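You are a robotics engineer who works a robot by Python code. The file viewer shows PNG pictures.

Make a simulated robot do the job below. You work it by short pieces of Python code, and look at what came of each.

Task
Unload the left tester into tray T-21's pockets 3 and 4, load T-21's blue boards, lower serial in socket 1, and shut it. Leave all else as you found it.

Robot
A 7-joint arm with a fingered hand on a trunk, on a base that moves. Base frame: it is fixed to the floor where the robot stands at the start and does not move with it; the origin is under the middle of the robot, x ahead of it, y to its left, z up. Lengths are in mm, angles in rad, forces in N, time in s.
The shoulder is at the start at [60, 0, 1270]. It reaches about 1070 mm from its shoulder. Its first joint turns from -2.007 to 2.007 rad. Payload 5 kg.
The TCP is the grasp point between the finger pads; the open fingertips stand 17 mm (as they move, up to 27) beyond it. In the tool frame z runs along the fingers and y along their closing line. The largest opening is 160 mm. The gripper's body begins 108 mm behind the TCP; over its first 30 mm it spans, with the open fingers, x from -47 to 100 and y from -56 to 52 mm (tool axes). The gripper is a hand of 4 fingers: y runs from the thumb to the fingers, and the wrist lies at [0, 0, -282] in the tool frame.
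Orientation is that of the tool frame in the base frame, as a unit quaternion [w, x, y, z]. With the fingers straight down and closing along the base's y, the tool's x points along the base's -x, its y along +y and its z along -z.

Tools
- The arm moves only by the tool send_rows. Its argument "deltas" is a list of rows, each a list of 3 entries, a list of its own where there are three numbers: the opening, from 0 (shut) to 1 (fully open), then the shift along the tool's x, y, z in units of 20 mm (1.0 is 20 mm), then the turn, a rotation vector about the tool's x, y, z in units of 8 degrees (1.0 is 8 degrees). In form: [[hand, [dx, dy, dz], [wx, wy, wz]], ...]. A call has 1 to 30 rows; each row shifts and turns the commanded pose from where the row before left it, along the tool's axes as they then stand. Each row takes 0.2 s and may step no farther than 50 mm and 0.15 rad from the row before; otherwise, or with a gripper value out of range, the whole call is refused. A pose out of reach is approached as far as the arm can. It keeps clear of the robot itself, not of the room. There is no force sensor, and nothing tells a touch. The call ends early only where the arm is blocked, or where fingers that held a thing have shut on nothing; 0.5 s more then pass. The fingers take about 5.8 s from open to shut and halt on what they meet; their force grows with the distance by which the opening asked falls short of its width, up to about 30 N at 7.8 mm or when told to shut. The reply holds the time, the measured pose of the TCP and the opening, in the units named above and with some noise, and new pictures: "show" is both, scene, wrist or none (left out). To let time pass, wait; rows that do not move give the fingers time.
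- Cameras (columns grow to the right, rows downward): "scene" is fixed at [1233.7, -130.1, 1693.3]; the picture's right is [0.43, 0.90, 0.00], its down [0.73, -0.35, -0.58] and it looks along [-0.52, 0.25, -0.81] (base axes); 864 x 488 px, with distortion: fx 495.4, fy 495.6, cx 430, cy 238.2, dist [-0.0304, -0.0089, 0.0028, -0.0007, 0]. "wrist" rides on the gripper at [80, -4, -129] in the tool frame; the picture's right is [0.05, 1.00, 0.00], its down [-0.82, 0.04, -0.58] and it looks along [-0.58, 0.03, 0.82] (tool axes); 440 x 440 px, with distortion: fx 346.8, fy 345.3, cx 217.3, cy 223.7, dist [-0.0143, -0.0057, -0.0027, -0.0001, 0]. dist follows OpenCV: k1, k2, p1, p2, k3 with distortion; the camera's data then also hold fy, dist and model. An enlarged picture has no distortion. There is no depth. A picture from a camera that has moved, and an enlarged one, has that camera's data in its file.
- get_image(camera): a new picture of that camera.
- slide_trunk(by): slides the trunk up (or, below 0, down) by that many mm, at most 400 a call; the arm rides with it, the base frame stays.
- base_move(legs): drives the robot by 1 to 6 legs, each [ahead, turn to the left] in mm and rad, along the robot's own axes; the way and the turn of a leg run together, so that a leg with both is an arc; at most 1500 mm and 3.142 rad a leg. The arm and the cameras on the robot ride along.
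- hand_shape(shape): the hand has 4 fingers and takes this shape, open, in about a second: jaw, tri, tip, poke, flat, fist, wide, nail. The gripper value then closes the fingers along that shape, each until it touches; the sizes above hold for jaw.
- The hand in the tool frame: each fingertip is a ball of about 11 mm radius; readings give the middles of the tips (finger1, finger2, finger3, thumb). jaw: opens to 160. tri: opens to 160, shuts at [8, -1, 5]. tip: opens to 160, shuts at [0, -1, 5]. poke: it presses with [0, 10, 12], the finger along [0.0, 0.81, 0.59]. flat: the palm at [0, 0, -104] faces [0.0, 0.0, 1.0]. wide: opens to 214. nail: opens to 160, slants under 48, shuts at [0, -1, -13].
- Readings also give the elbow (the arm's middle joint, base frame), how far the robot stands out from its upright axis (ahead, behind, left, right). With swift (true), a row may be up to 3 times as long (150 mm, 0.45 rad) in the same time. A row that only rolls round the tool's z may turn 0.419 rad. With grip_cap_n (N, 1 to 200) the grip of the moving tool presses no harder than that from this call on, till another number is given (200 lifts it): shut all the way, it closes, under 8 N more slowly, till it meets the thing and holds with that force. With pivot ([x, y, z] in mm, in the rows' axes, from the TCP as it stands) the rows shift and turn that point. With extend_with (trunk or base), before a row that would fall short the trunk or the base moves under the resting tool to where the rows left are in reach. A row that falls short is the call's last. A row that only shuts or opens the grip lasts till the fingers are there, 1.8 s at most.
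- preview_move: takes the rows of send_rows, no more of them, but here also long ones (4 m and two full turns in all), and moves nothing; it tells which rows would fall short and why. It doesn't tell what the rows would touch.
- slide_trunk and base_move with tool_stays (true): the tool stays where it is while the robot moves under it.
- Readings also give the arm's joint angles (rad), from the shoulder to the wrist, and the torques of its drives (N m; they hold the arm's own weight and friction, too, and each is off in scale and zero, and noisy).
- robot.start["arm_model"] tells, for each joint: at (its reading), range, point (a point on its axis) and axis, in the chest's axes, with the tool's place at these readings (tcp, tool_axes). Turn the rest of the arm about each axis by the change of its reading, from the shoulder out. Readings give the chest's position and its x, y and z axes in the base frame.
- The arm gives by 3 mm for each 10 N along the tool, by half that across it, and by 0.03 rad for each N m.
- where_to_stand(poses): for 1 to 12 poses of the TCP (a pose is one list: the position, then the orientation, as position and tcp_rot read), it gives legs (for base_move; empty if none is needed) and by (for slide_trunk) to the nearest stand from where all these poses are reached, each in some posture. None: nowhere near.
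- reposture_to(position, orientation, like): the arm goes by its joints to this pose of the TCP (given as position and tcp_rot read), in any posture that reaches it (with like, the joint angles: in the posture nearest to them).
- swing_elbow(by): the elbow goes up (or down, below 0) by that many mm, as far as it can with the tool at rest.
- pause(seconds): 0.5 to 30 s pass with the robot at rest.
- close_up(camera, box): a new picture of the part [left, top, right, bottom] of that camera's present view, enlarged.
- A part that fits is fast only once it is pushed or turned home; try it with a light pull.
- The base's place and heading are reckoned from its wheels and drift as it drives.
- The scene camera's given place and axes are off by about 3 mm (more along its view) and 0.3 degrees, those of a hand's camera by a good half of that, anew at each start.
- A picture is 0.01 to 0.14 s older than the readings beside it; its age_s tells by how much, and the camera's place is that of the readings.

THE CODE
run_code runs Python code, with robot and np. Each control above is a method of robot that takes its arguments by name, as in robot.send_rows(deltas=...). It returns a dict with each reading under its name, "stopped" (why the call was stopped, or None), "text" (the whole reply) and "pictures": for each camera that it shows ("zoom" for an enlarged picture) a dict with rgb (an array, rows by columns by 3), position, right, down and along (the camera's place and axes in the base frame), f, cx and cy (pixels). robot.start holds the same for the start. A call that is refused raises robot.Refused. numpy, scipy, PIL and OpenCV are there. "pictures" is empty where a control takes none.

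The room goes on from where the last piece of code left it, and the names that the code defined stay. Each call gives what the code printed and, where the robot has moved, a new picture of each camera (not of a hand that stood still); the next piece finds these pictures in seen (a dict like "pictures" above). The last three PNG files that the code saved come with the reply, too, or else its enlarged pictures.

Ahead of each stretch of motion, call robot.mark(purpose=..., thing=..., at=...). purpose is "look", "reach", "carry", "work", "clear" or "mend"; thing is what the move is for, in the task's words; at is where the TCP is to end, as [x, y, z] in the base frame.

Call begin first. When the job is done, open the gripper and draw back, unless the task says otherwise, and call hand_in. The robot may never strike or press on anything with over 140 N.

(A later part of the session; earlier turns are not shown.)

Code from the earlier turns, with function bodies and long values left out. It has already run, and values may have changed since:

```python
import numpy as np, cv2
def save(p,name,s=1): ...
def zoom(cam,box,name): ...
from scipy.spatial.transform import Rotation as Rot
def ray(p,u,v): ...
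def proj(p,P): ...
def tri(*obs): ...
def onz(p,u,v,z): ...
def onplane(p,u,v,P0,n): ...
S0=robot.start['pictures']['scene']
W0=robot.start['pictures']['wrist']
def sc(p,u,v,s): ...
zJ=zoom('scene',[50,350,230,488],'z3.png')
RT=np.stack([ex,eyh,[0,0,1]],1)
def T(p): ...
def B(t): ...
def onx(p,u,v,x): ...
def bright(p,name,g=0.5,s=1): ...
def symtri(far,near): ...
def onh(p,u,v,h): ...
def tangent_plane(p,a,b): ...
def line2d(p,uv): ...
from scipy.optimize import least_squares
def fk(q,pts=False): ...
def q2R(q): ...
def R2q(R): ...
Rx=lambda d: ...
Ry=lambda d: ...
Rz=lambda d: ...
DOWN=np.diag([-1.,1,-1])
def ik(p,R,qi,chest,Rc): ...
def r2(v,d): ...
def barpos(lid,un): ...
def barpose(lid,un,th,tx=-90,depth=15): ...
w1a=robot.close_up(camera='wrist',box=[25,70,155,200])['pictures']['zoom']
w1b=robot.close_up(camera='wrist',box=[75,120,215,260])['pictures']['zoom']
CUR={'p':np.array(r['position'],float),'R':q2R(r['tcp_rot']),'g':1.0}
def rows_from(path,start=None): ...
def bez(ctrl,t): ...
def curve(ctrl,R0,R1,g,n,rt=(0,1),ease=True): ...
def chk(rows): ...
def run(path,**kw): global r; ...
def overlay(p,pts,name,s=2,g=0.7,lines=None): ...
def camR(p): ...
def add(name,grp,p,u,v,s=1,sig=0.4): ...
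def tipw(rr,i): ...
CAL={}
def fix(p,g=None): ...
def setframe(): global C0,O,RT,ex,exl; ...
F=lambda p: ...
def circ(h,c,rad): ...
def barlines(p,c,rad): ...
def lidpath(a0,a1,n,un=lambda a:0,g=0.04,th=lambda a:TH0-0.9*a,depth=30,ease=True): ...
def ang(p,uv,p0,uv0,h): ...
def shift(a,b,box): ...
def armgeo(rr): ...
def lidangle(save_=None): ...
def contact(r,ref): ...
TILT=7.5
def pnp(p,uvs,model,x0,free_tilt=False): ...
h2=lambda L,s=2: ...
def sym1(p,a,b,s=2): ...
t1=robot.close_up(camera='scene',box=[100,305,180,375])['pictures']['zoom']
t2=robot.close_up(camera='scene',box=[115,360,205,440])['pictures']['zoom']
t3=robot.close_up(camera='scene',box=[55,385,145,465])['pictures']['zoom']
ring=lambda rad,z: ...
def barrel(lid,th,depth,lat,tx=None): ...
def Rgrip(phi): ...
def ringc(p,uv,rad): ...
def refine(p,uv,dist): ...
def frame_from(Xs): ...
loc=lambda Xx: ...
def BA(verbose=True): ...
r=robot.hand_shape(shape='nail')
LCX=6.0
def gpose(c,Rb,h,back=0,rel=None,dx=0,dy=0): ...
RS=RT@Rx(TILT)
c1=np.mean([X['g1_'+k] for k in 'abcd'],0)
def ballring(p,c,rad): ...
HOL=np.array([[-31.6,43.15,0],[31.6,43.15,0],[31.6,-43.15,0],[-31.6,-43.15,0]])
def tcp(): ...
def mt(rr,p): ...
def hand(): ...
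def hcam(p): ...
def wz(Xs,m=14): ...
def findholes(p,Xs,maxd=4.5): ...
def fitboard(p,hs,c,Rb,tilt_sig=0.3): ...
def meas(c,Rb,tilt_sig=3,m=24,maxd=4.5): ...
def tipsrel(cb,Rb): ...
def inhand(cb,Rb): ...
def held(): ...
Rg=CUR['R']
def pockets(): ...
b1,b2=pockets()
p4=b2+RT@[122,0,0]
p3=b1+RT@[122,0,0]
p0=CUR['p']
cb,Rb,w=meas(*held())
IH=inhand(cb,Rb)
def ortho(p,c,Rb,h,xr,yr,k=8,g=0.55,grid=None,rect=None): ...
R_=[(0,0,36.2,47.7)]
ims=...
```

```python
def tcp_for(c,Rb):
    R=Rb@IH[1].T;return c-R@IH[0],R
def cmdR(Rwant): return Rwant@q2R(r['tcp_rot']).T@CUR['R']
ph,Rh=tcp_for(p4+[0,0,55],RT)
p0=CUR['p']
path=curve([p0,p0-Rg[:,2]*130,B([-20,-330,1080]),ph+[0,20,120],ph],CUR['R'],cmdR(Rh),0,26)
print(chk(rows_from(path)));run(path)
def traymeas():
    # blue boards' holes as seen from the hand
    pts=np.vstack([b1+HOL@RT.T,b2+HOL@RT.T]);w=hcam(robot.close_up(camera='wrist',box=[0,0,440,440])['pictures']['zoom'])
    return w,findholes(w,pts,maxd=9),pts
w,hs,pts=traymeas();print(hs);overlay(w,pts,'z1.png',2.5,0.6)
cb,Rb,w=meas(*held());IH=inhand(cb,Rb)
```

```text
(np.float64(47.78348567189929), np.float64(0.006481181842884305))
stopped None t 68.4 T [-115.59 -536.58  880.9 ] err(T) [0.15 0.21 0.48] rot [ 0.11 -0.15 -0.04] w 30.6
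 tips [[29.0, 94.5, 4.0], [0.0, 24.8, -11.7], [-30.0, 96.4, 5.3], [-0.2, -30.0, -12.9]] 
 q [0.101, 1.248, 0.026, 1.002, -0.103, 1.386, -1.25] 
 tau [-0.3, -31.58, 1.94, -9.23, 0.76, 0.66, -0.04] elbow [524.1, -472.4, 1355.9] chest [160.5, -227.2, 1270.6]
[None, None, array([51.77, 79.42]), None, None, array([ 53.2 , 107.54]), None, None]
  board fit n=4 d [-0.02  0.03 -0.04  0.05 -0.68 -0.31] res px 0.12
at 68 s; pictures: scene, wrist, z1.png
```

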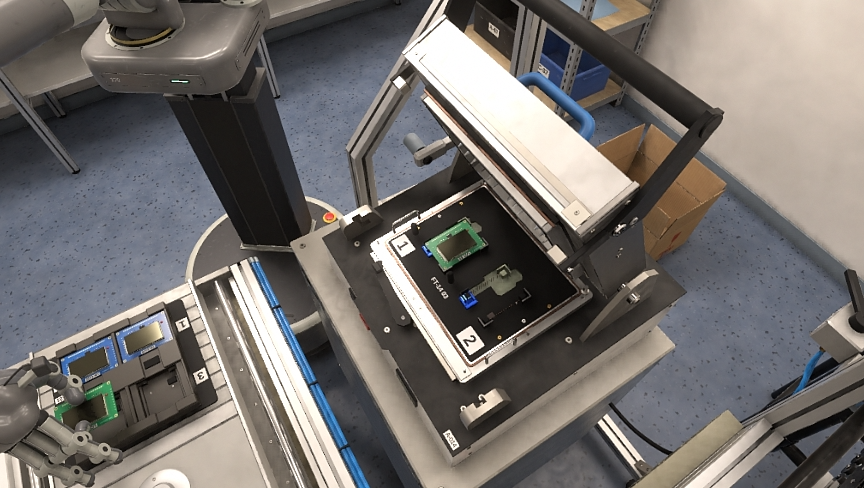

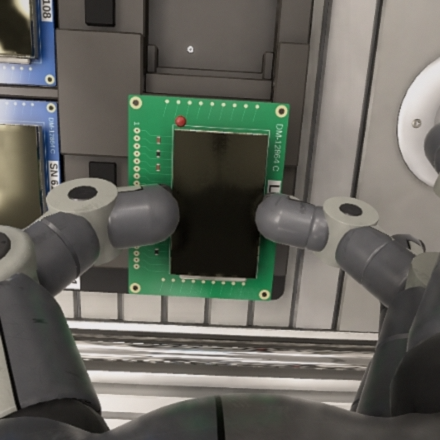

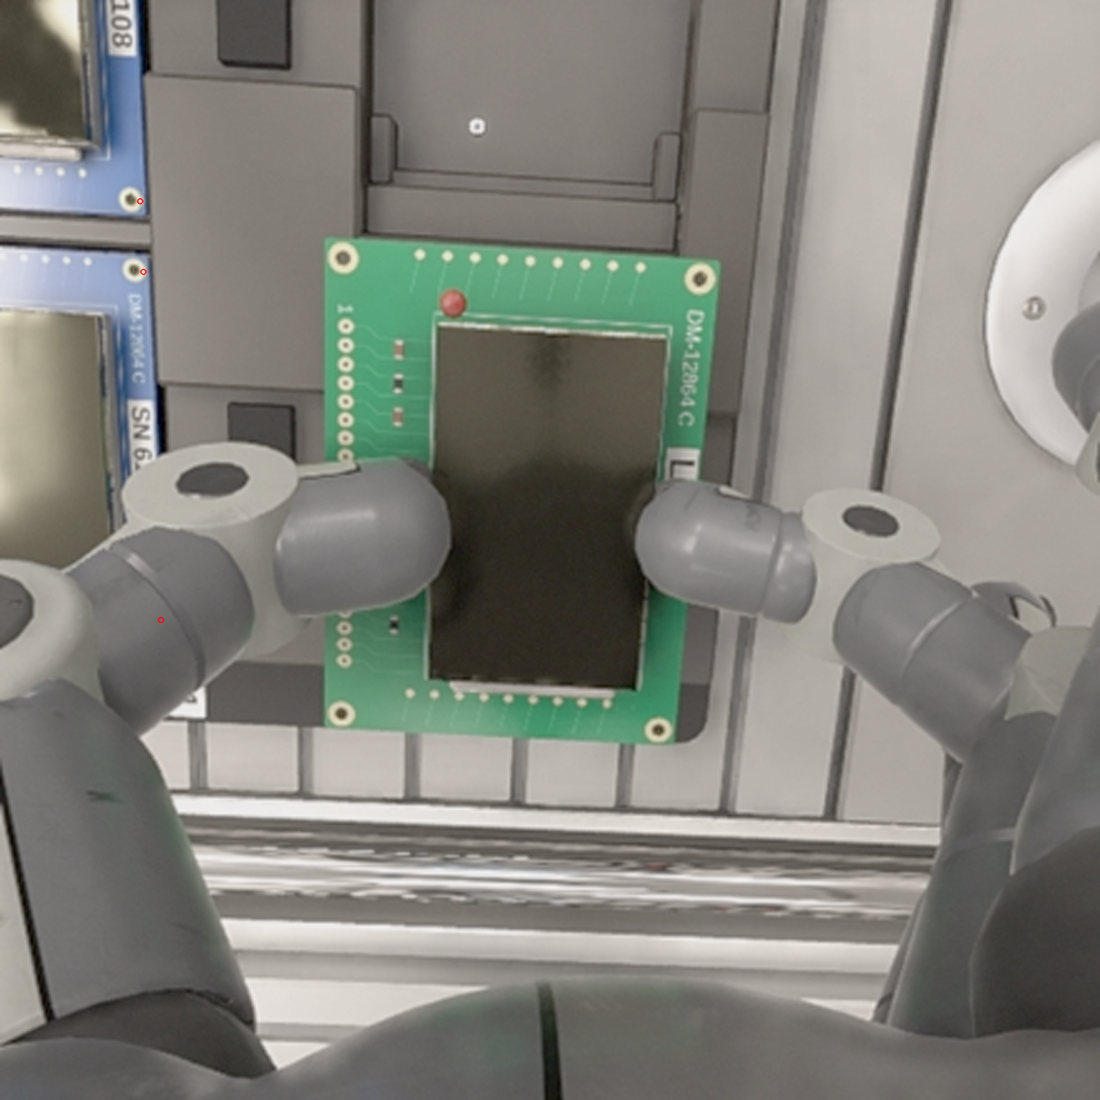

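```python
X=CAL['X'];sc0=CAL['C']['s'][0]
sL=np.mean([np.linalg.norm(X[b+'_a']-X[b+'_d'])+np.linalg.norm(X[b+'_b']-X[b+'_c']) for b in('b1','b2')])/2
sW=np.mean([np.linalg.norm(X[b+'_a']-X[b+'_b'])+np.linalg.norm(X[b+'_d']-X[b+'_c']) for b in('b1','b2')])/2
ks=(86.3+63.2)/(sL+sW);print(sL,sW,ks)
TR={k:sc0+ks*(X[k]-sc0) for k in X if k[:2] in('b1','b2') or k[:4] in('scr3','scr4','disc','lab3')}
b1=np.mean([TR['b1_'+k] for k in 'abcd'],0);b2=np.mean([TR['b2_'+k] for k in 'abcd'],0)
d=T(b1)-T(b2);RTR=RT@Rz(np.degrees(np.arctan2(-d[0],d[1])));print(T(b1),T(b2))
p3=b1+RTR@[122*ks,0.2,0];p4=b2+RTR@[122*ks,0.2,0]
def blobc(p,uv,rad):
    im=p['rgb'].astype(float).mean(2);u,v=uv;w=int(rad*3)
    x0,y0=max(int(u)-w,0),max(int(v)-w,0);pa=im[y0:int(v)+w+1,x0:int(u)+w+1]
    m=np.abs(pa-np.median(pa))>0.3*np.abs(pa-np.median(pa)).max()
    yy,xx=np.nonzero(m);(cx,cy),rr=cv2.minEnclosingCircle(np.stack([xx,yy],1).astype(np.float32));return np.array([cx+x0,cy+y0]),rr/rad
def feat(Xx,kind,half=36):
    uv=proj(hcam(W0),Xx)[0]
    if not (6<uv[0]<434 and 6<uv[1]<434): return None
    c=np.clip(uv,half,440-half).astype(int);z=hcam(robot.close_up(camera='wrist',box=[int(c[0]-half),int(c[1]-half),int(c[0]+half),int(c[1]+half)])['pictures']['zoom'])
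    if kind=='ring': h=findholes(z,[Xx])[0]
    else:
        h,q=blobc(z,proj(z,Xx)[0],kind*z['f']/((Xx-z['position'])@z['along']))
        if not .75<q<1.3: print('  blob size',q);h=None
    return None if h is None else (z,h,Xx)
def fitrigid(obs,c,d0=np.zeros(3),zs=3,ys=0.25,ts=0.15):
    def tf(x,Xx): return c+RT@x[:3]+Rot.from_rotvec(RT@np.radians(x[3:])).as_matrix()@(Xx-c)
    def f(x): return np.r_[np.concatenate([(proj(z,tf(x,Xx))[0]-h)*((Xx-z['position'])@z['along'])/z['f']/0.15 for z,h,Xx in obs]),x[2]/zs,x[3:5]/ts,x[5]/ys]
    s=least_squares(f,np.zeros(6));print('  rigid fit n=%d'%len(obs),s.x,'res mm',s.fun[:-4]*.15);return RT@s.x[:3],Rot.from_rotvec(RT@np.radians(s.x[3:])).as_matrix()
DT=np.zeros(3)
obs=[o for o in (feat(TR['b1_c'],'ring'),feat(TR['b2_b'],'ring'),feat(TR['scr3a'],2.0),feat(TR['discscr'],2.7)) if o]
DT,dR=fitrigid(obs,p4)
cb,Rb=held();print('board-pocket',RT.T@(cb-p4-DT),np.degrees(Rot.from_matrix((dR@RTR).T@Rb).as_rotvec()))
def smeas(c,Rb,m=10):
    pts=c+HOL@Rb.T;uv=proj(fix(S0),pts);lo=uv.min(0)-m;hi=uv.max(0)+m
    z=fix(robot.close_up(camera='scene',box=[int(lo[0]),int(lo[1]),int(hi[0]),int(min(hi[1],488))])['pictures']['zoom']);hs=findholes(z,pts);return z,hs
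z,hs=smeas(cb-DT,Rb);cs,Rs=fitboard(z,hs,cb-DT,Rb,0.3);print('scene: board-pocket',RT.T@(cs-p4),np.degrees(Rot.from_matrix(RTR.T@Rs).as_rotvec()))
overlay(z,cb-DT+HOL@Rb.T,'z1.png',1,0.7)
se2=robot.close_up(camera='scene',box=[445,255,545,335])['pictures']['zoom'];overlay(se2,[],'z2.png',2,0.55)
```

```text
86.9339312980508 63.523347040228195 0.9936375405108239
[-240.9  -437.01  828.46] [-240.97 -538.34  828.45]
  blob size 4.229203126300085
  rigid fit n=3 [-4.41 -2.68 -1.78 -0.01  0.03 -0.19] res mm [ 0.14  0.3  -0.17 -0.21  0.04 -0.09]
board-pocket [ 1.24  0.28 51.22] [-0.12 -0.72  0.03]
  board fit n=2 d [-0.77 -1.18 -0.8  -0.   -0.    0.04] res px 0.0
scene: board-pocket [ 0.48 -0.9  50.41] [-0.13 -0.69 -0.13]
at 68 s; pictures: z1.png, z2.png
```

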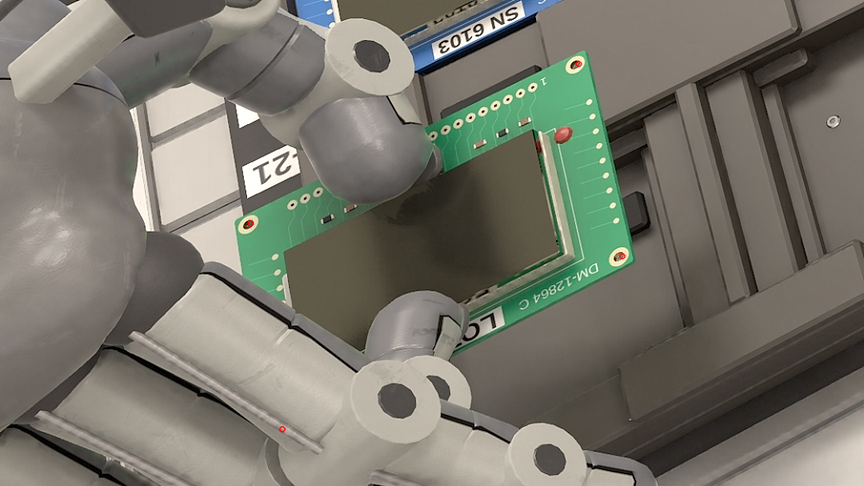

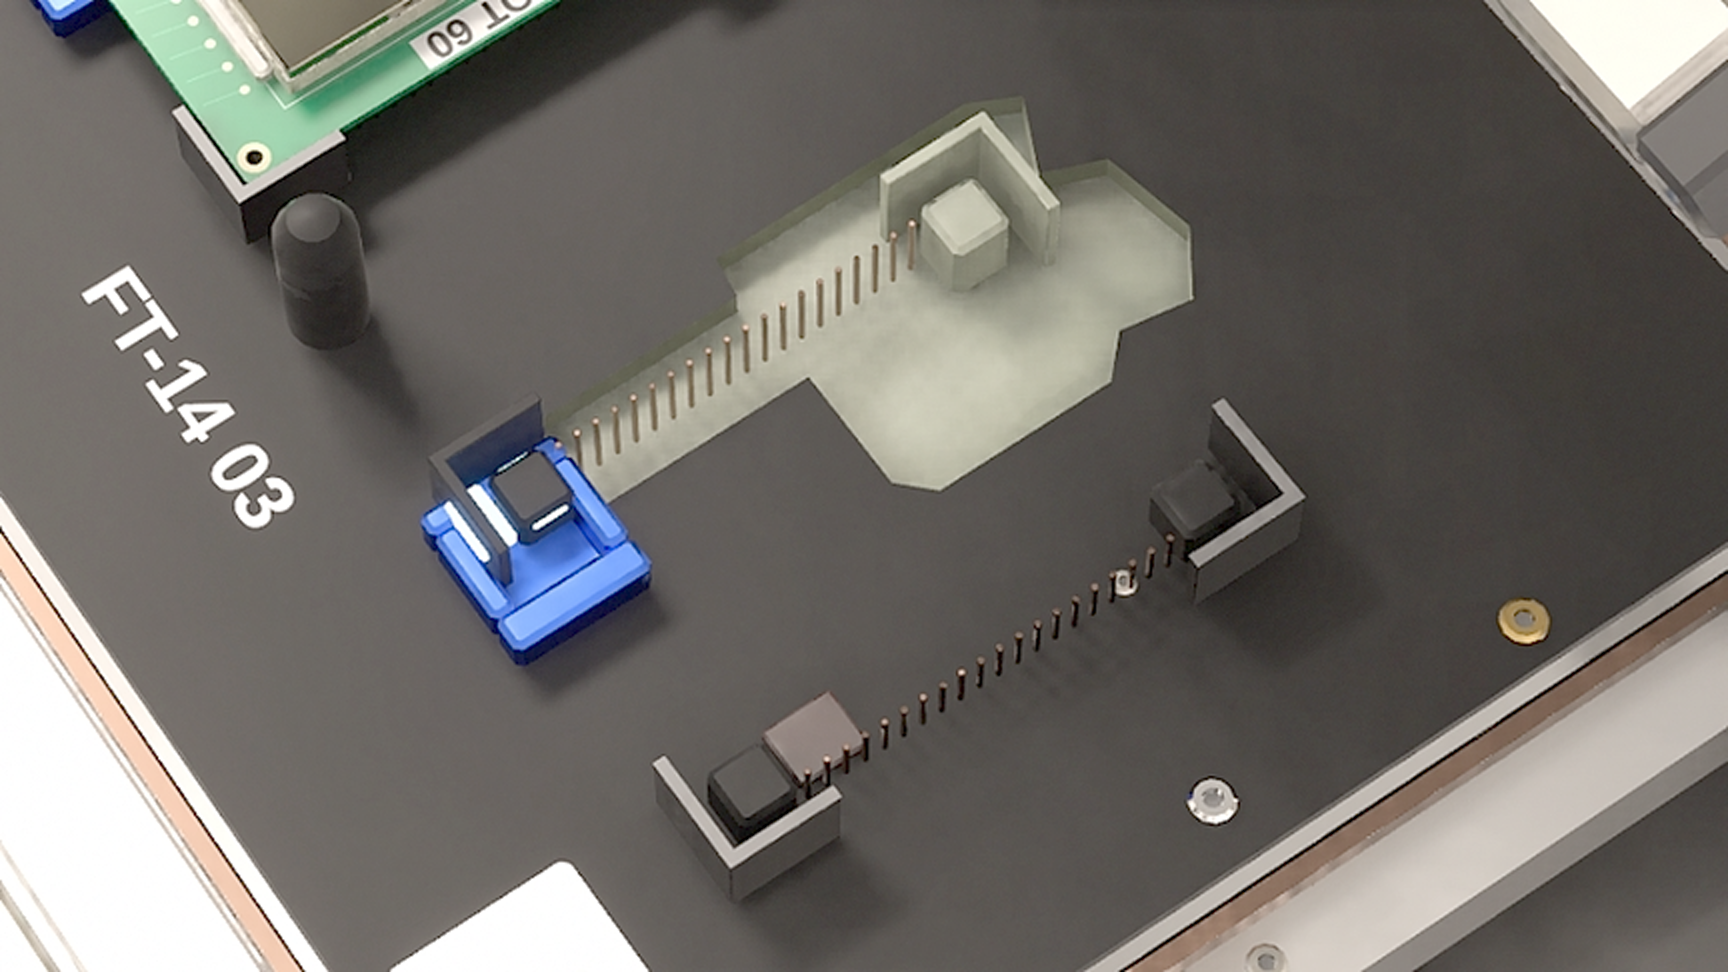

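```python
def goto_board(c,Rb,n,via=None,g=0,extra=[],**kw):
    p,R=tcp_for(c,Rb);ctrl=[CUR['p'],p] if via is None else [CUR['p'],p+via,p]
    return run(curve(ctrl,CUR['R'],cmdR(R),g,n)+extra,**kw)
goto_board(p4+DT+RT@[0.2,0.5,8],dR@RTR,5)
cb,Rb,w=meas(*held());IH=inhand(cb,Rb);tipsrel(cb,Rb)
obs=[o for o in (feat(TR['b1_c']+DT,'ring'),feat(TR['b2_b']+DT,'ring'),feat(TR['b2_c']+DT,'ring'),feat(TR['scr3a']+DT,2.0)) if o]
d,dR=fitrigid(obs,p4+DT,zs=1);DT2=DT+d
print('board-pocket',RT.T@(cb-p4-DT2),np.degrees(Rot.from_matrix((dR@RTR).T@Rb).as_rotvec()))
def sfit(c,Rb,ref,Rref):
    z,hs=smeas(c,Rb);ok=[i for i,h in enumerate(hs) if h is not None]
    if ok:
        Q=np.array([onplane(z,*hs[i],c,Rb[:,2]) for i in ok]);d=(Q-(c+HOL[ok]@Rb.T))@Rb
        print('  scene hole offsets',ok,d[:,:2].tolist() and np.round(d[:,:2],2).tolist(),'-> board-ref',Rref.T@(c+Rb@d.mean(0)-ref))
    return z
z=sfit(cb-DT2,Rb,p4,RTR);overlay(z,[],'z1.png',1.5,0.6)
wf=hcam(robot.close_up(camera='wrist',box=[60,30,360,330])['pictures']['zoom'])
save(ortho(wf,cb,Rb,3-(cb-p4-DT2)[2],(-60,60),(-65,75),7,rect=[(0,0,35,46.5),(0,30,35,46.5)]),'z2.png')
```

```text
stopped None t 69.7 T [-115.73 -535.96  837.1 ] err(T) [ 1.02  0.62 -0.02] rot [-0.15 -0.21  0.03] w 30.6
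 tips [[29.0, 94.5, 4.0], [0.0, 24.8, -11.7], [-30.0, 96.4, 5.3], [-0.2, -30.0, -12.9]] 
 q [0.096, 1.339, 0.026, 0.932, -0.103, 1.365, -1.241] 
 tau [-0.25, -32.74, 1.37, -8.92, 0.61, 0.63, -0.14] elbow [529.9, -474.7, 1319.5] chest [160.6, -227.2, 1270.6]
  board fit n=4 d [ 0.   -0.   -0.    0.05 -0.03  0.  ] res px 0.09
  tips in board frame [array([101.62,  32.82,   8.2 ]), array([32.21, -0.44, 12.83]), array([103.46, -21.19, -15.59]), array([-22.56,  -1.44,  14.81])]
  rigid fit n=3 [-1.54  0.44 -1.21 -0.02  0.01 -0.19] res mm [ 0.16  0.31 -0.24 -0.2   0.08 -0.11]
board-pocket [1.75 0.04 9.22] [-0.21 -0.07  0.07]
  scene hole offsets [0, 1] [[-0.83, -1.11], [-0.94, -1.08]] -> board-ref [ 0.86 -1.05  9.22]
at 70 s; pictures: scene, wrist, z1.png, z2.png
```

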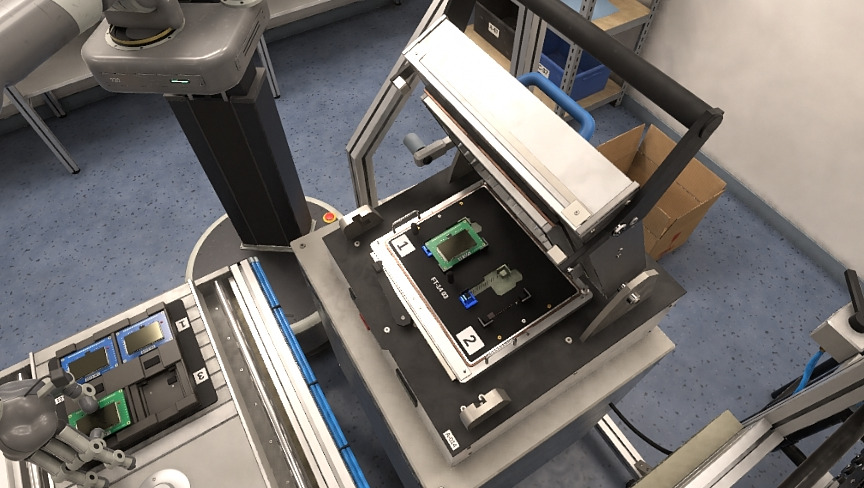

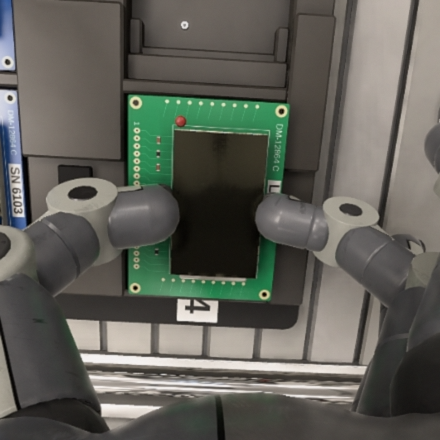

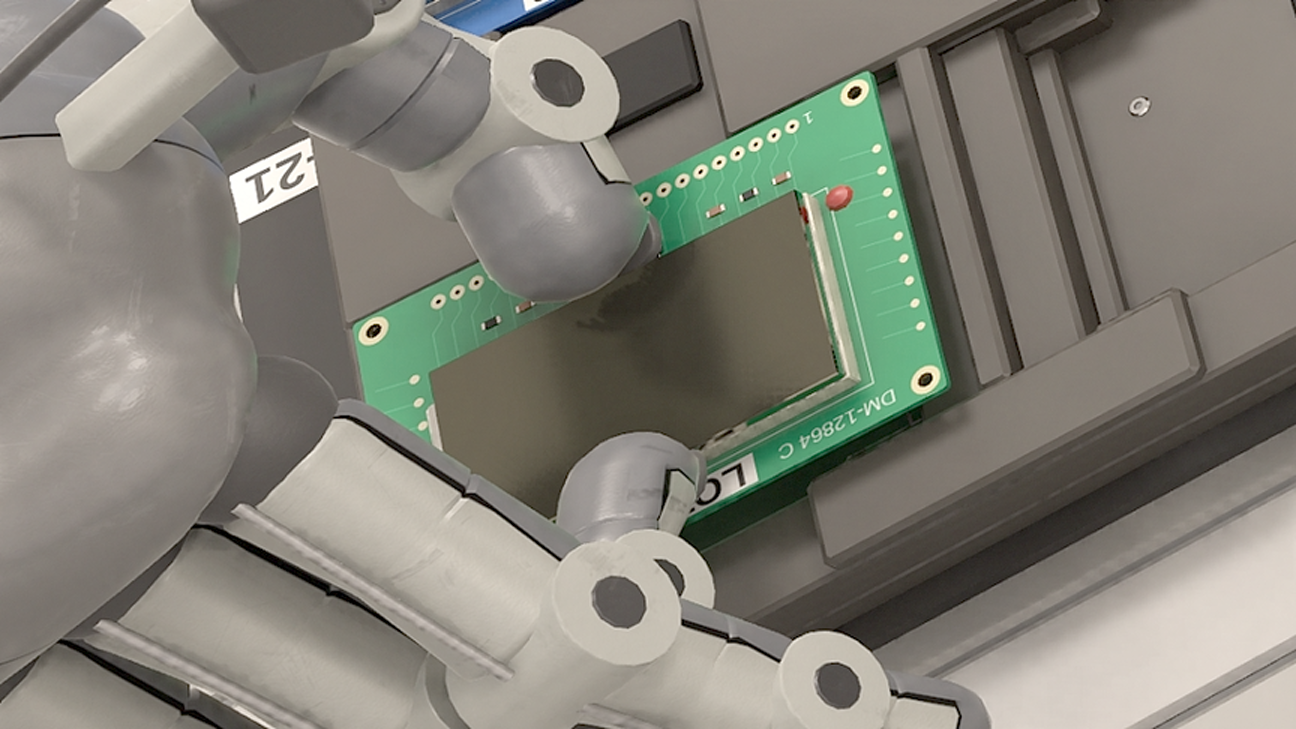

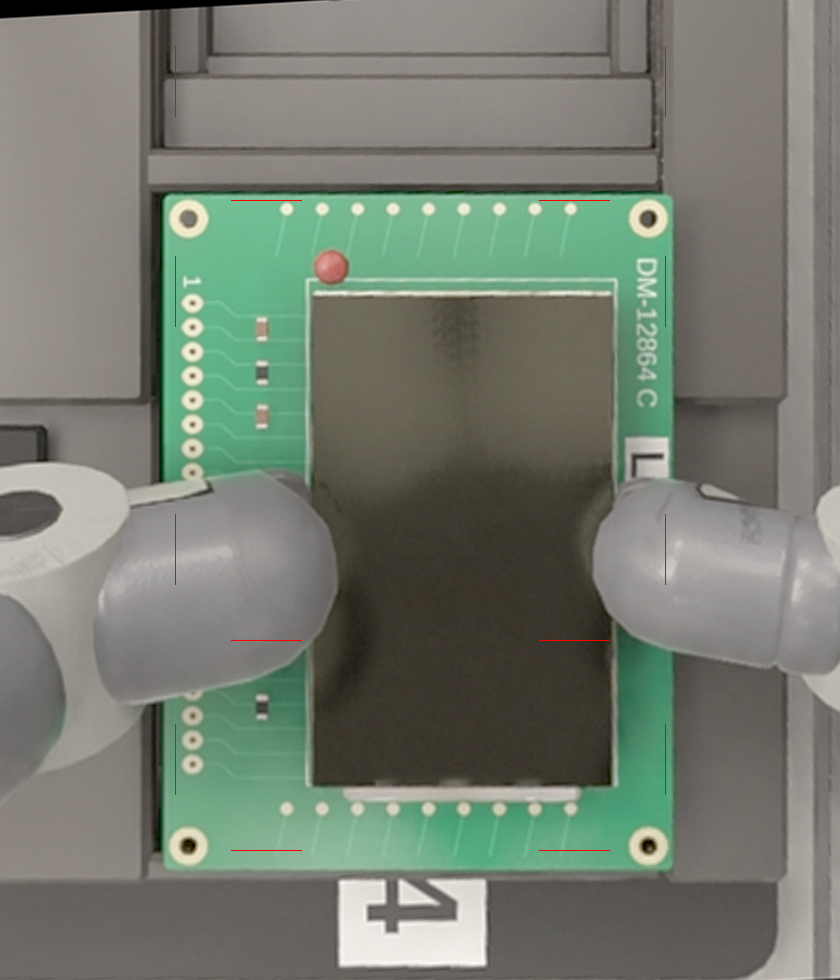

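```python
p0=CUR['p'];Rg=CUR['R']
run([(p0+RT@np.array(d),Rg,0) for d in ([-1.5,0.3,-1],[-1.8,0.3,-2.2],[-1.8,0.3,-4.5],[-1.8,0.3,-7],[-1.8,0.3,-9])])
cb,Rb,w=meas(*held());tipsrel(cb,Rb)
obs=[o for o in (feat(TR['b1_c']+DT2,'ring'),feat(TR['b2_b']+DT2,'ring'),feat(TR['scr3a']+DT2,2.0)) if o]
if len(obs)>1:
    d,dR=fitrigid(obs,p4+DT2,zs=1);print('board-pocket',RT.T@(cb-p4-DT2-d))
z=sfit(p4,RTR,p4,RTR);overlay(z,p4+HOL@RTR.T,'z1.png',1.5,0.6);overlay(w,[],'z2.png',2,0.6)
```

```text
stopped None t 71.1 T [-117.15 -536.12  826.9 ] err(T) [ 1.4   0.16 -1.22] rot [-0.15 -0.21  0.03] w 30.7
 tips [[29.0, 94.5, 4.0], [0.0, 24.8, -11.7], [-30.0, 96.4, 5.3], [-0.2, -30.0, -12.9]] 
 q [0.099, 1.358, 0.028, 0.923, -0.101, 1.354, -1.241] 
 tau [-0.73, -33.3, 2.18, -8.7, 0.72, 0.59, -0.04] elbow [527.6, -476.5, 1312.2] chest [160.5, -227.1, 1270.6]
  board fit n=4 d [ 0.01  0.02 -0.05  0.29  0.04  0.02] res px 0.1
  tips in board frame [array([101.61,  32.81,   8.16]), array([32.19, -0.41, 12.9 ]), array([103.46, -21.32, -15.36]), array([-22.58,  -1.38,  14.85])]
  scene hole offsets [0, 1] [[-0.34, -1.19], [-0.61, -1.29]] -> board-ref [-0.48 -1.24  0.  ]
at 71 s; pictures: scene, wrist, z1.png, z2.png
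```

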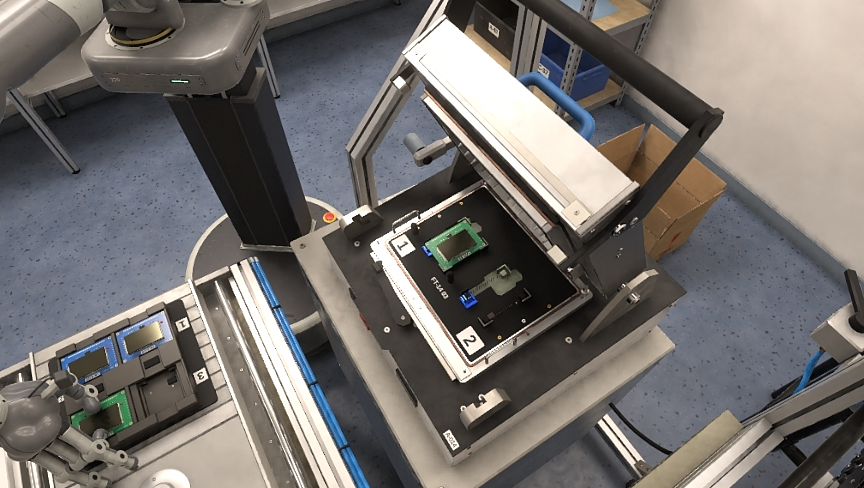

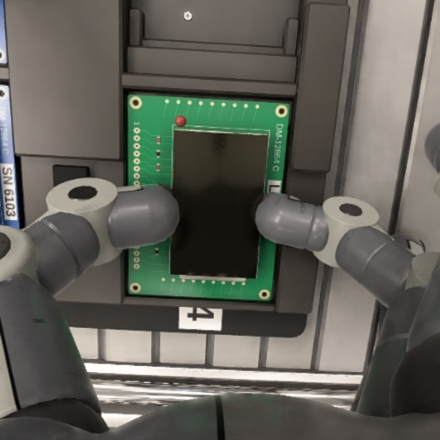

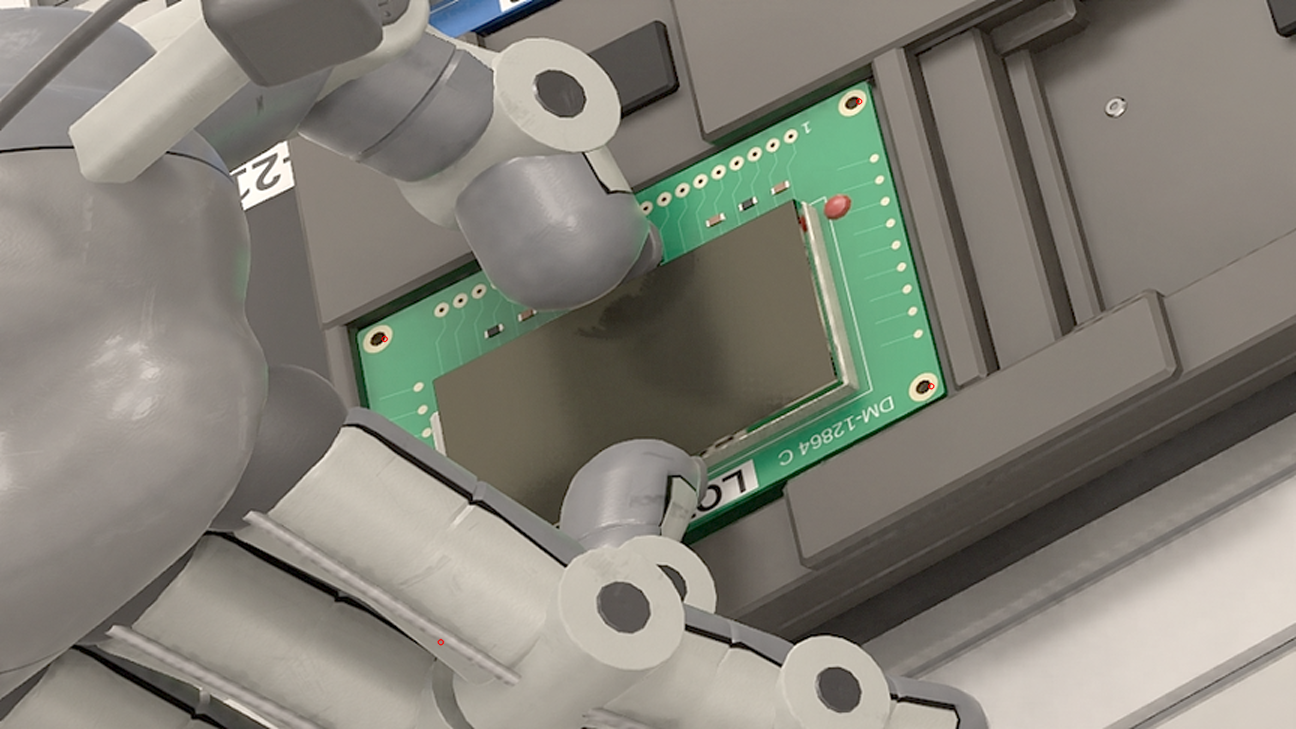

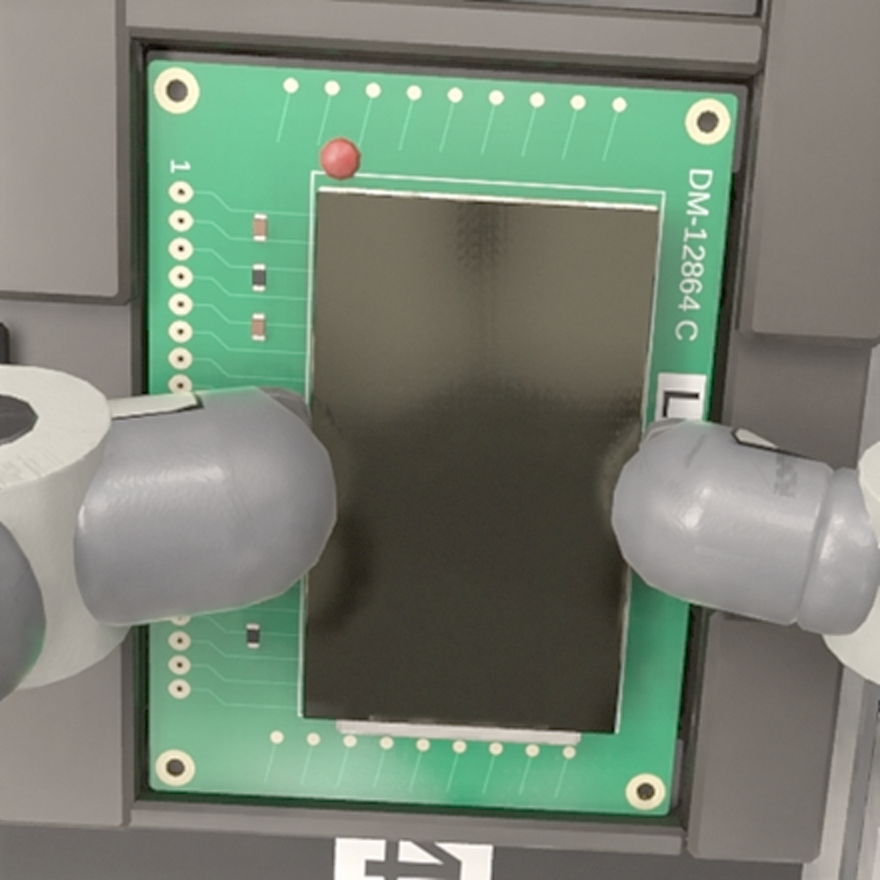

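```python
pt,Rt=hand();cs=p4+RTR@[-0.48,-1.24,0]
tb=[Rb.T@(pt+Rt@np.array(t)-cb) for t in r['fingertips']]
uv=proj(fix(S0),cs+RTR@[5,0,12])[0]
zz=fix(robot.close_up(camera='scene',box=[int(uv[0]-30),int(uv[1]-36),int(uv[0]+30),int(uv[1]+36)])['pictures']['zoom'])
lcd=lambda h:[cs+RTR@np.array([x,y,h]) for x,y in ((-13.9,32),(26,32),(26,-32),(-13.9,-32),(-13.9,32))]
overlay(zz,[],'z1.png',2,0.55,[ballring(zz,cs+RTR@tb[1],11),ballring(zz,cs+RTR@tb[3],12.7),lcd(7)])
ww=hcam(robot.close_up(camera='wrist',box=[30,30,400,400])['pictures']['zoom'])
overlay(ww,[],'z2.png',3,0.55,[ballring(ww,cb+Rb@tb[1],11),ballring(ww,cb+Rb@tb[3],12.7)])
```

```text
at 71 s; pictures: z1.png, z2.png
```

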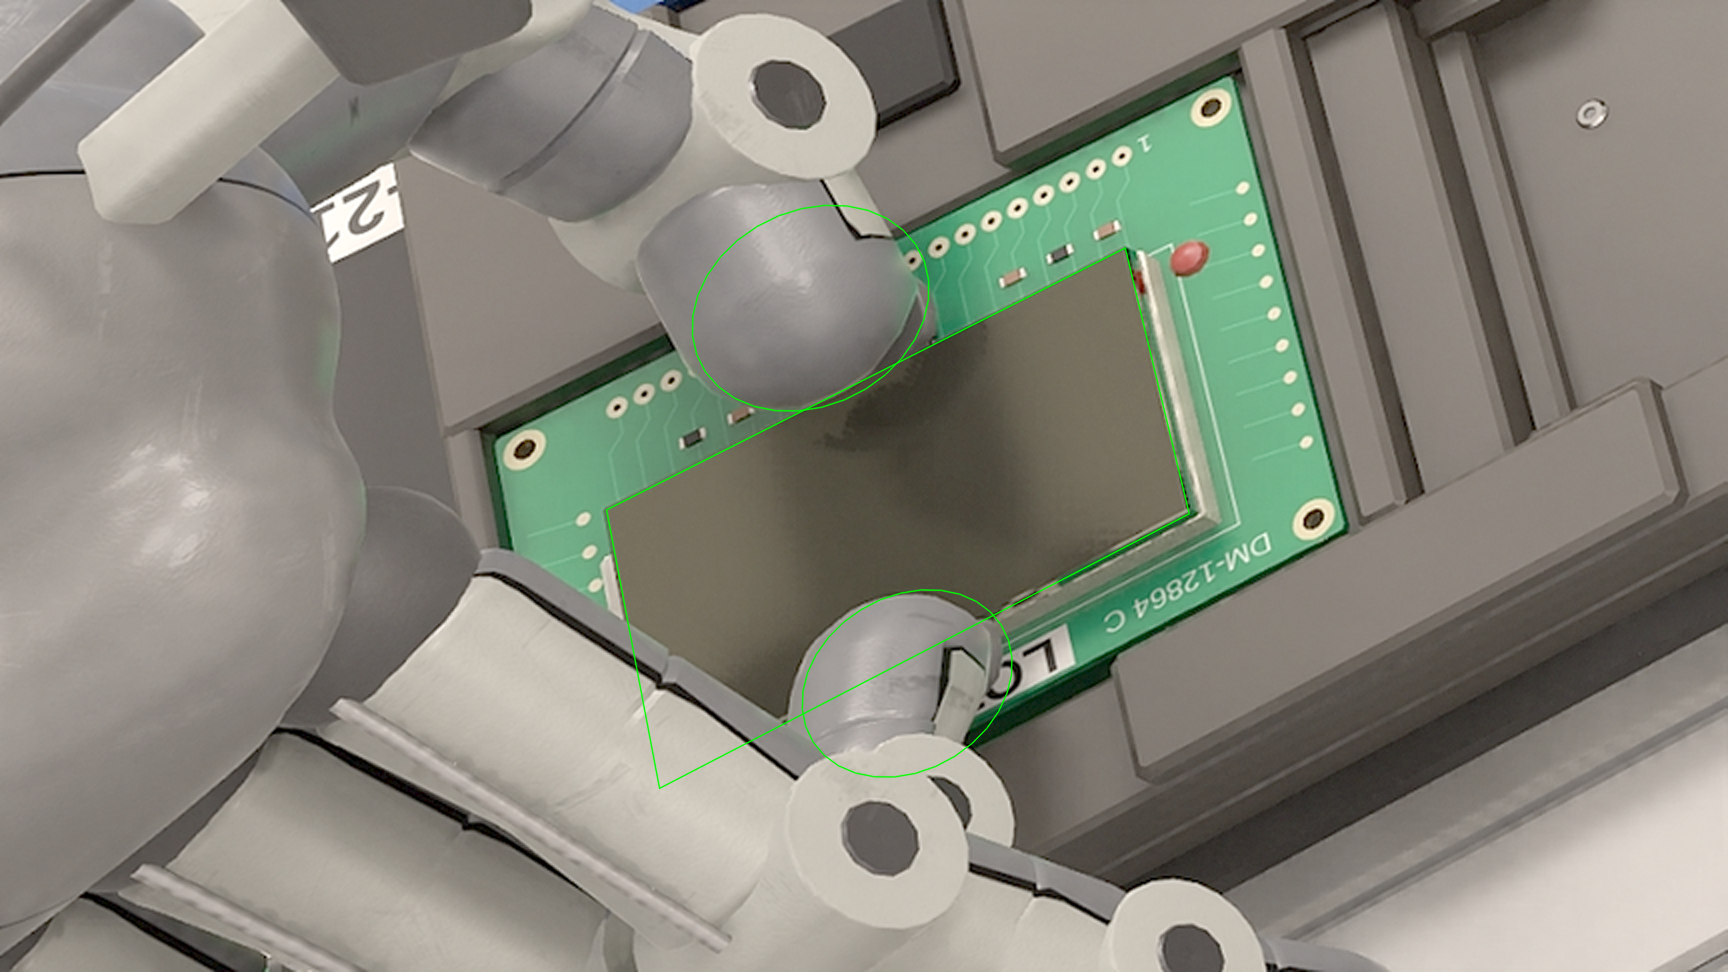

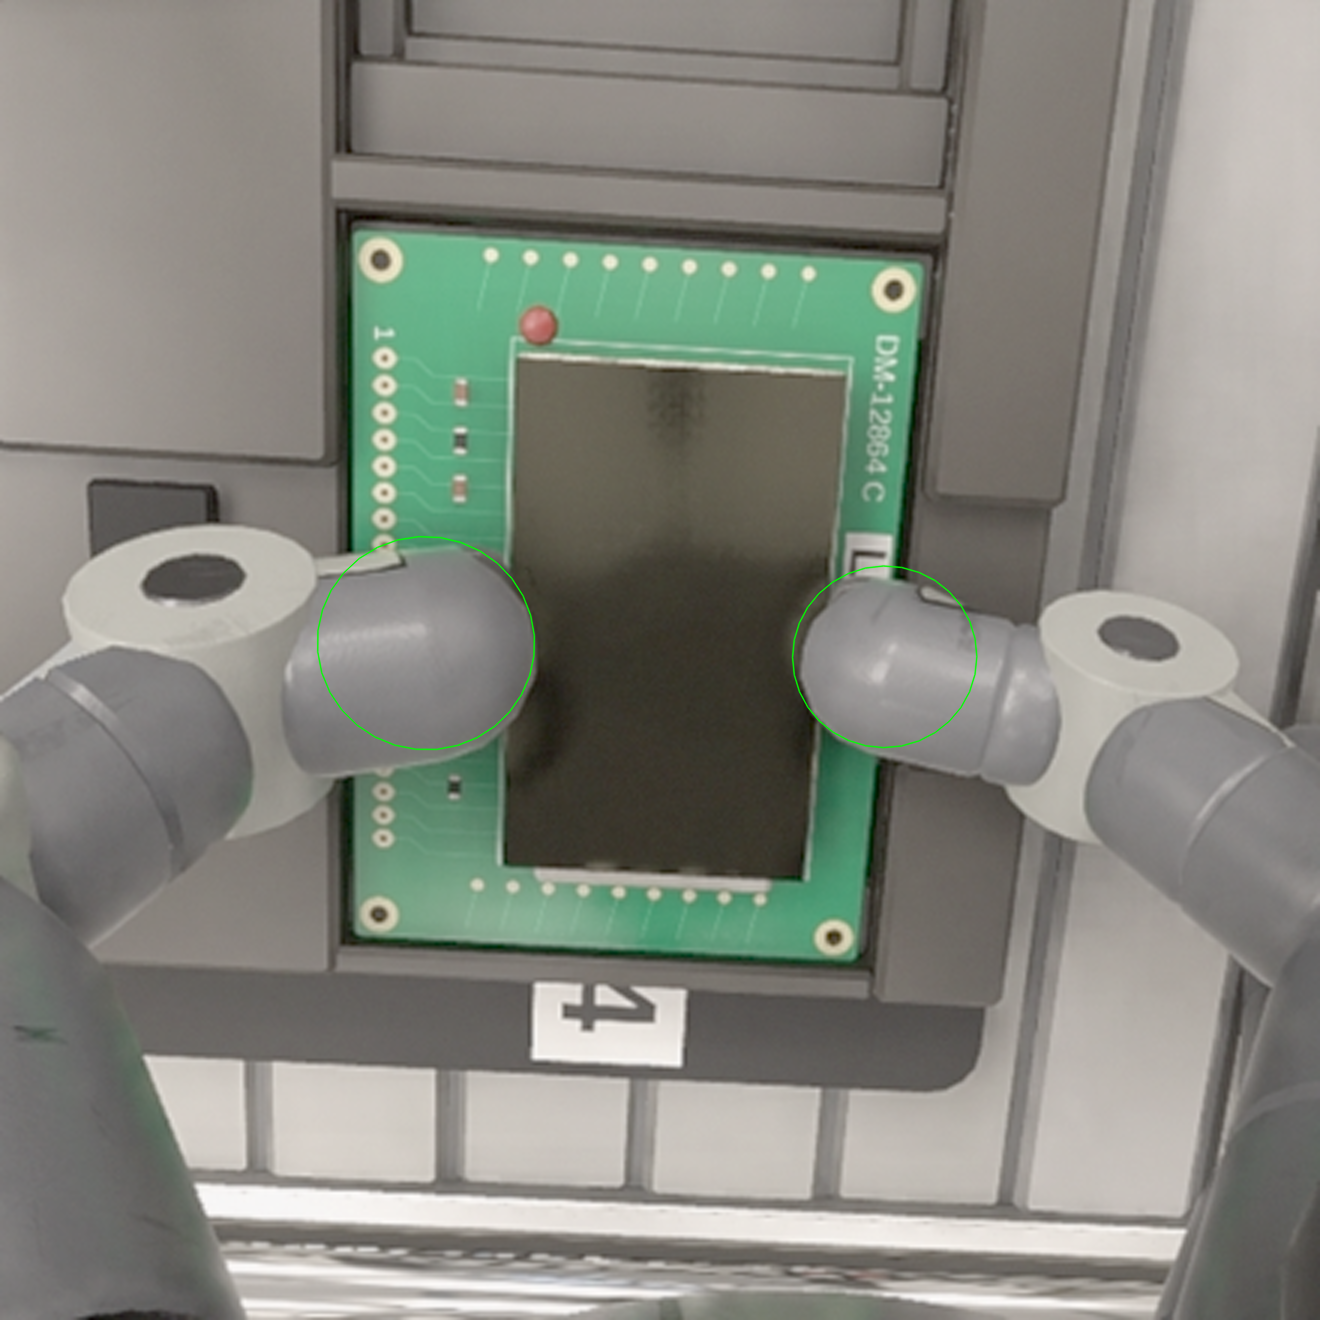

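```python
p0=CUR['p'];Rg=CUR['R'];pu=p0+RT@[0,25,75]
robot.mark(purpose='clear',thing='green board in pocket 4',at=[float(x) for x in pu])
G=40/160
run([(p0,Rg,G)]+curve([p0,p0+[0,0,45],pu],Rg,Rg,G,5),grip_cap_n=14)
z=sfit(p4,RTR,p4,RTR);overlay(z,p4+HOL@RTR.T,'z1.png',1,0.6)
```

```text
stopped None t 73.4 T [-118.39 -511.26  904.3 ] err(T) [0.15 0.02 1.18] rot [ 0.03 -0.04 -0.02] w 39.2
 tips [[29.9, 125.3, -14.9], [0.1, 29.9, -12.0], [-30.4, 121.9, -12.5], [0.4, -33.6, -13.8]] 
 q [0.077, 1.159, 0.037, 1.119, -0.099, 1.351, -1.208] 
 tau [-0.05, -30.77, 2.08, -9.51, 0.6, 0.66, -0.11] elbow [520.6, -461.8, 1389.3] chest [160.6, -227.3, 1270.6]
  scene hole offsets [0, 1, 2] [[-0.18, -0.78], [-0.34, -0.72], [-0.31, -0.47]] -> board-ref [-0.28 -0.66  0.  ]
at 73 s; pictures: scene, wrist, z1.png
```

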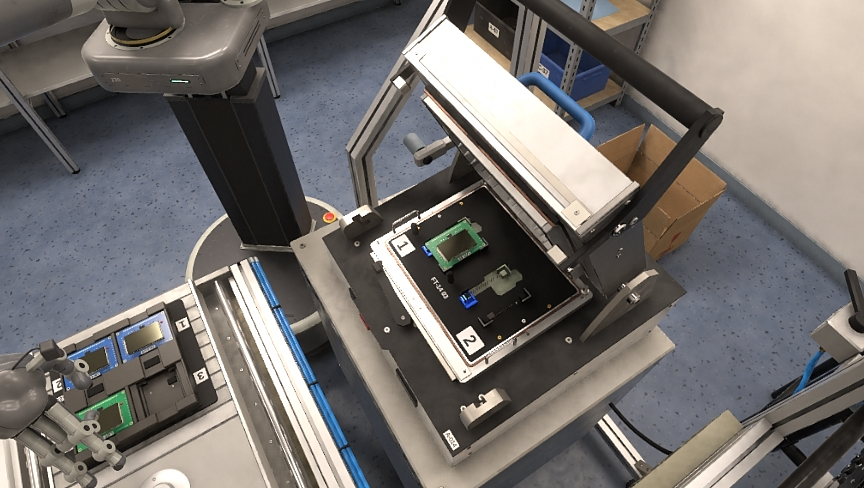

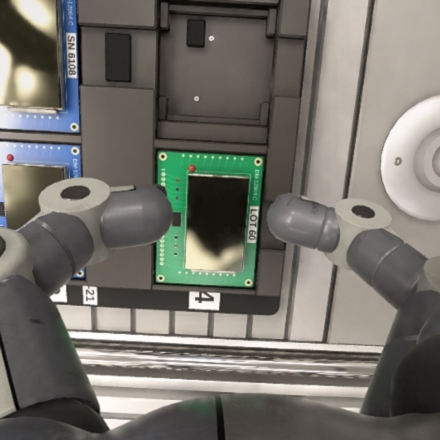

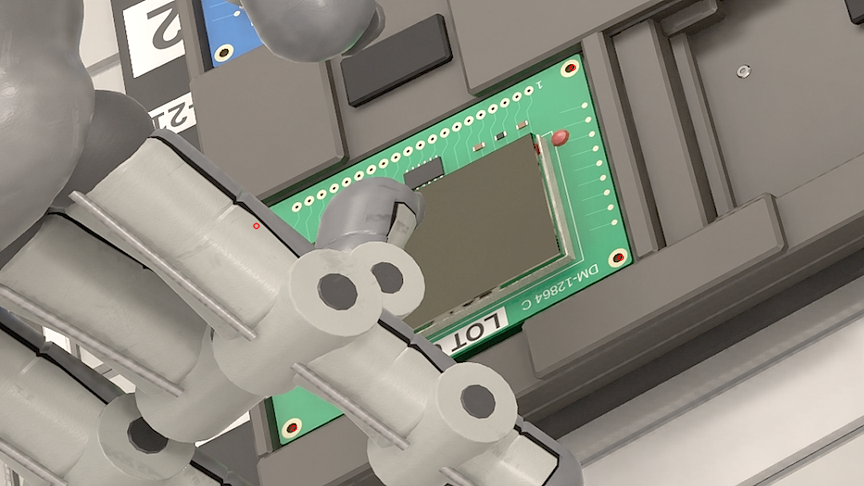

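```python
G4=p4+RTR@[-0.28,-0.66,0]
cb,Rb,w=meas(G4+DT2,RTR)
obs=[o for o in (feat(TR['b1_c']+DT2,'ring'),feat(TR['b2_b']+DT2,'ring'),feat(TR['scr3a']+DT2,2.0),feat(TR['scr3b']+DT2,2.0)) if o]
d,dR=fitrigid(obs,p4+DT2,zs=2);DT3=DT2+d;print('green4 - pocket',RT.T@(cb-p4-DT3),RT.T@DT3)
PHI=27;SKEW=-4;ZB=5
def gpose(c,Rb,h,back=0,dx=0,dy=0):
    R=Rb@Rz(SKEW)@Rx(PHI-TILT)@Rz(-90)@DOWN
    return c+Rb@np.array([LCX+dx,dy,h])-R@np.array([0,0,ZB])-R[:,2]*back,R
DS=RS@[-2.3,0,0]
robot.mark(purpose='reach',thing='green board in socket 1',at=[float(x) for x in gpose(c1+DS,RS,13)[0]])
r=robot.hand_shape(shape='tip');print(r['fingertips'])
p1,R1=gpose(c1+DS,RS,32,back=12);p0=CUR['p'];GO=46/160
path=curve([p0,p0+RT@[5,90,110],B([-70,-120,1090]),p1-R1[:,2]*120,p1],CUR['R'],R1,GO,23);print(chk(rows_from(path)))
run(path)
cb,Rb,w=meas(c1+DS,RS);tipsrel(cb,Rb)
ww=hcam(robot.close_up(camera='wrist',box=[70,50,370,350])['pictures']['zoom']);pt,Rt=hand()
overlay(ww,[],'z2.png',2.5,0.55,[ballring(ww,pt+Rt@np.array(r['fingertips'][i]),rad) for i,rad in ((1,11),(3,12.7))])
```

```text
board fit n=4 d [ 0.81  0.69 -0.88  0.28  0.08 -0.06] res px 0.03
  blob size 3.1504687239458624
  rigid fit n=3 [ 0.83  0.37  0.56 -0.01  0.02 -0.3 ] res mm [ 0.16  0.27 -0.16 -0.16 -0.   -0.1 ]
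green4 - pocket [-0.3  -0.34 -1.44] [-5.12 -1.87 -2.43]
[[29.9, 125.3, -14.9], [-0.4, 89.3, 6.2], [-30.4, 121.9, -12.5], [0.3, -90.9, 6.1]]
(np.float64(46.010200216796065), np.float64(0.005925621233215066))
stopped None t 79.4 T [-51.99 130.12 969.  ] err(T) [ 1.04  1.22 -0.81] rot [-0.13  0.08 -0.23] w 45.6
 tips [[30.0, 123.2, -13.5], [-0.1, 33.1, 6.7], [-31.1, 124.6, -14.6], [-0.1, -36.0, 4.8]] 
 q [-0.792, 0.909, 0.187, 1.485, 0.298, 0.764, -0.225] 
 tau [-0.03, -28.82, 4.58, -8.98, 0.82, 0.14, -0.19] elbow [525.9, -157.9, 1477.1] chest [160.5, -226.3, 1269.1]
  board fit n=4 d [ 1.04 -0.89  1.44 -0.07 -0.08 -0.33] res px 0.07
  tips in board frame [array([129.24,  10.55,  69.02]), array([37.81, -4.92, 40.15]), array([126.64, -47.39,  49.73]), array([-31.17,  -0.85,  42.09])]
at 79 s; pictures: scene, wrist, z2.png
```

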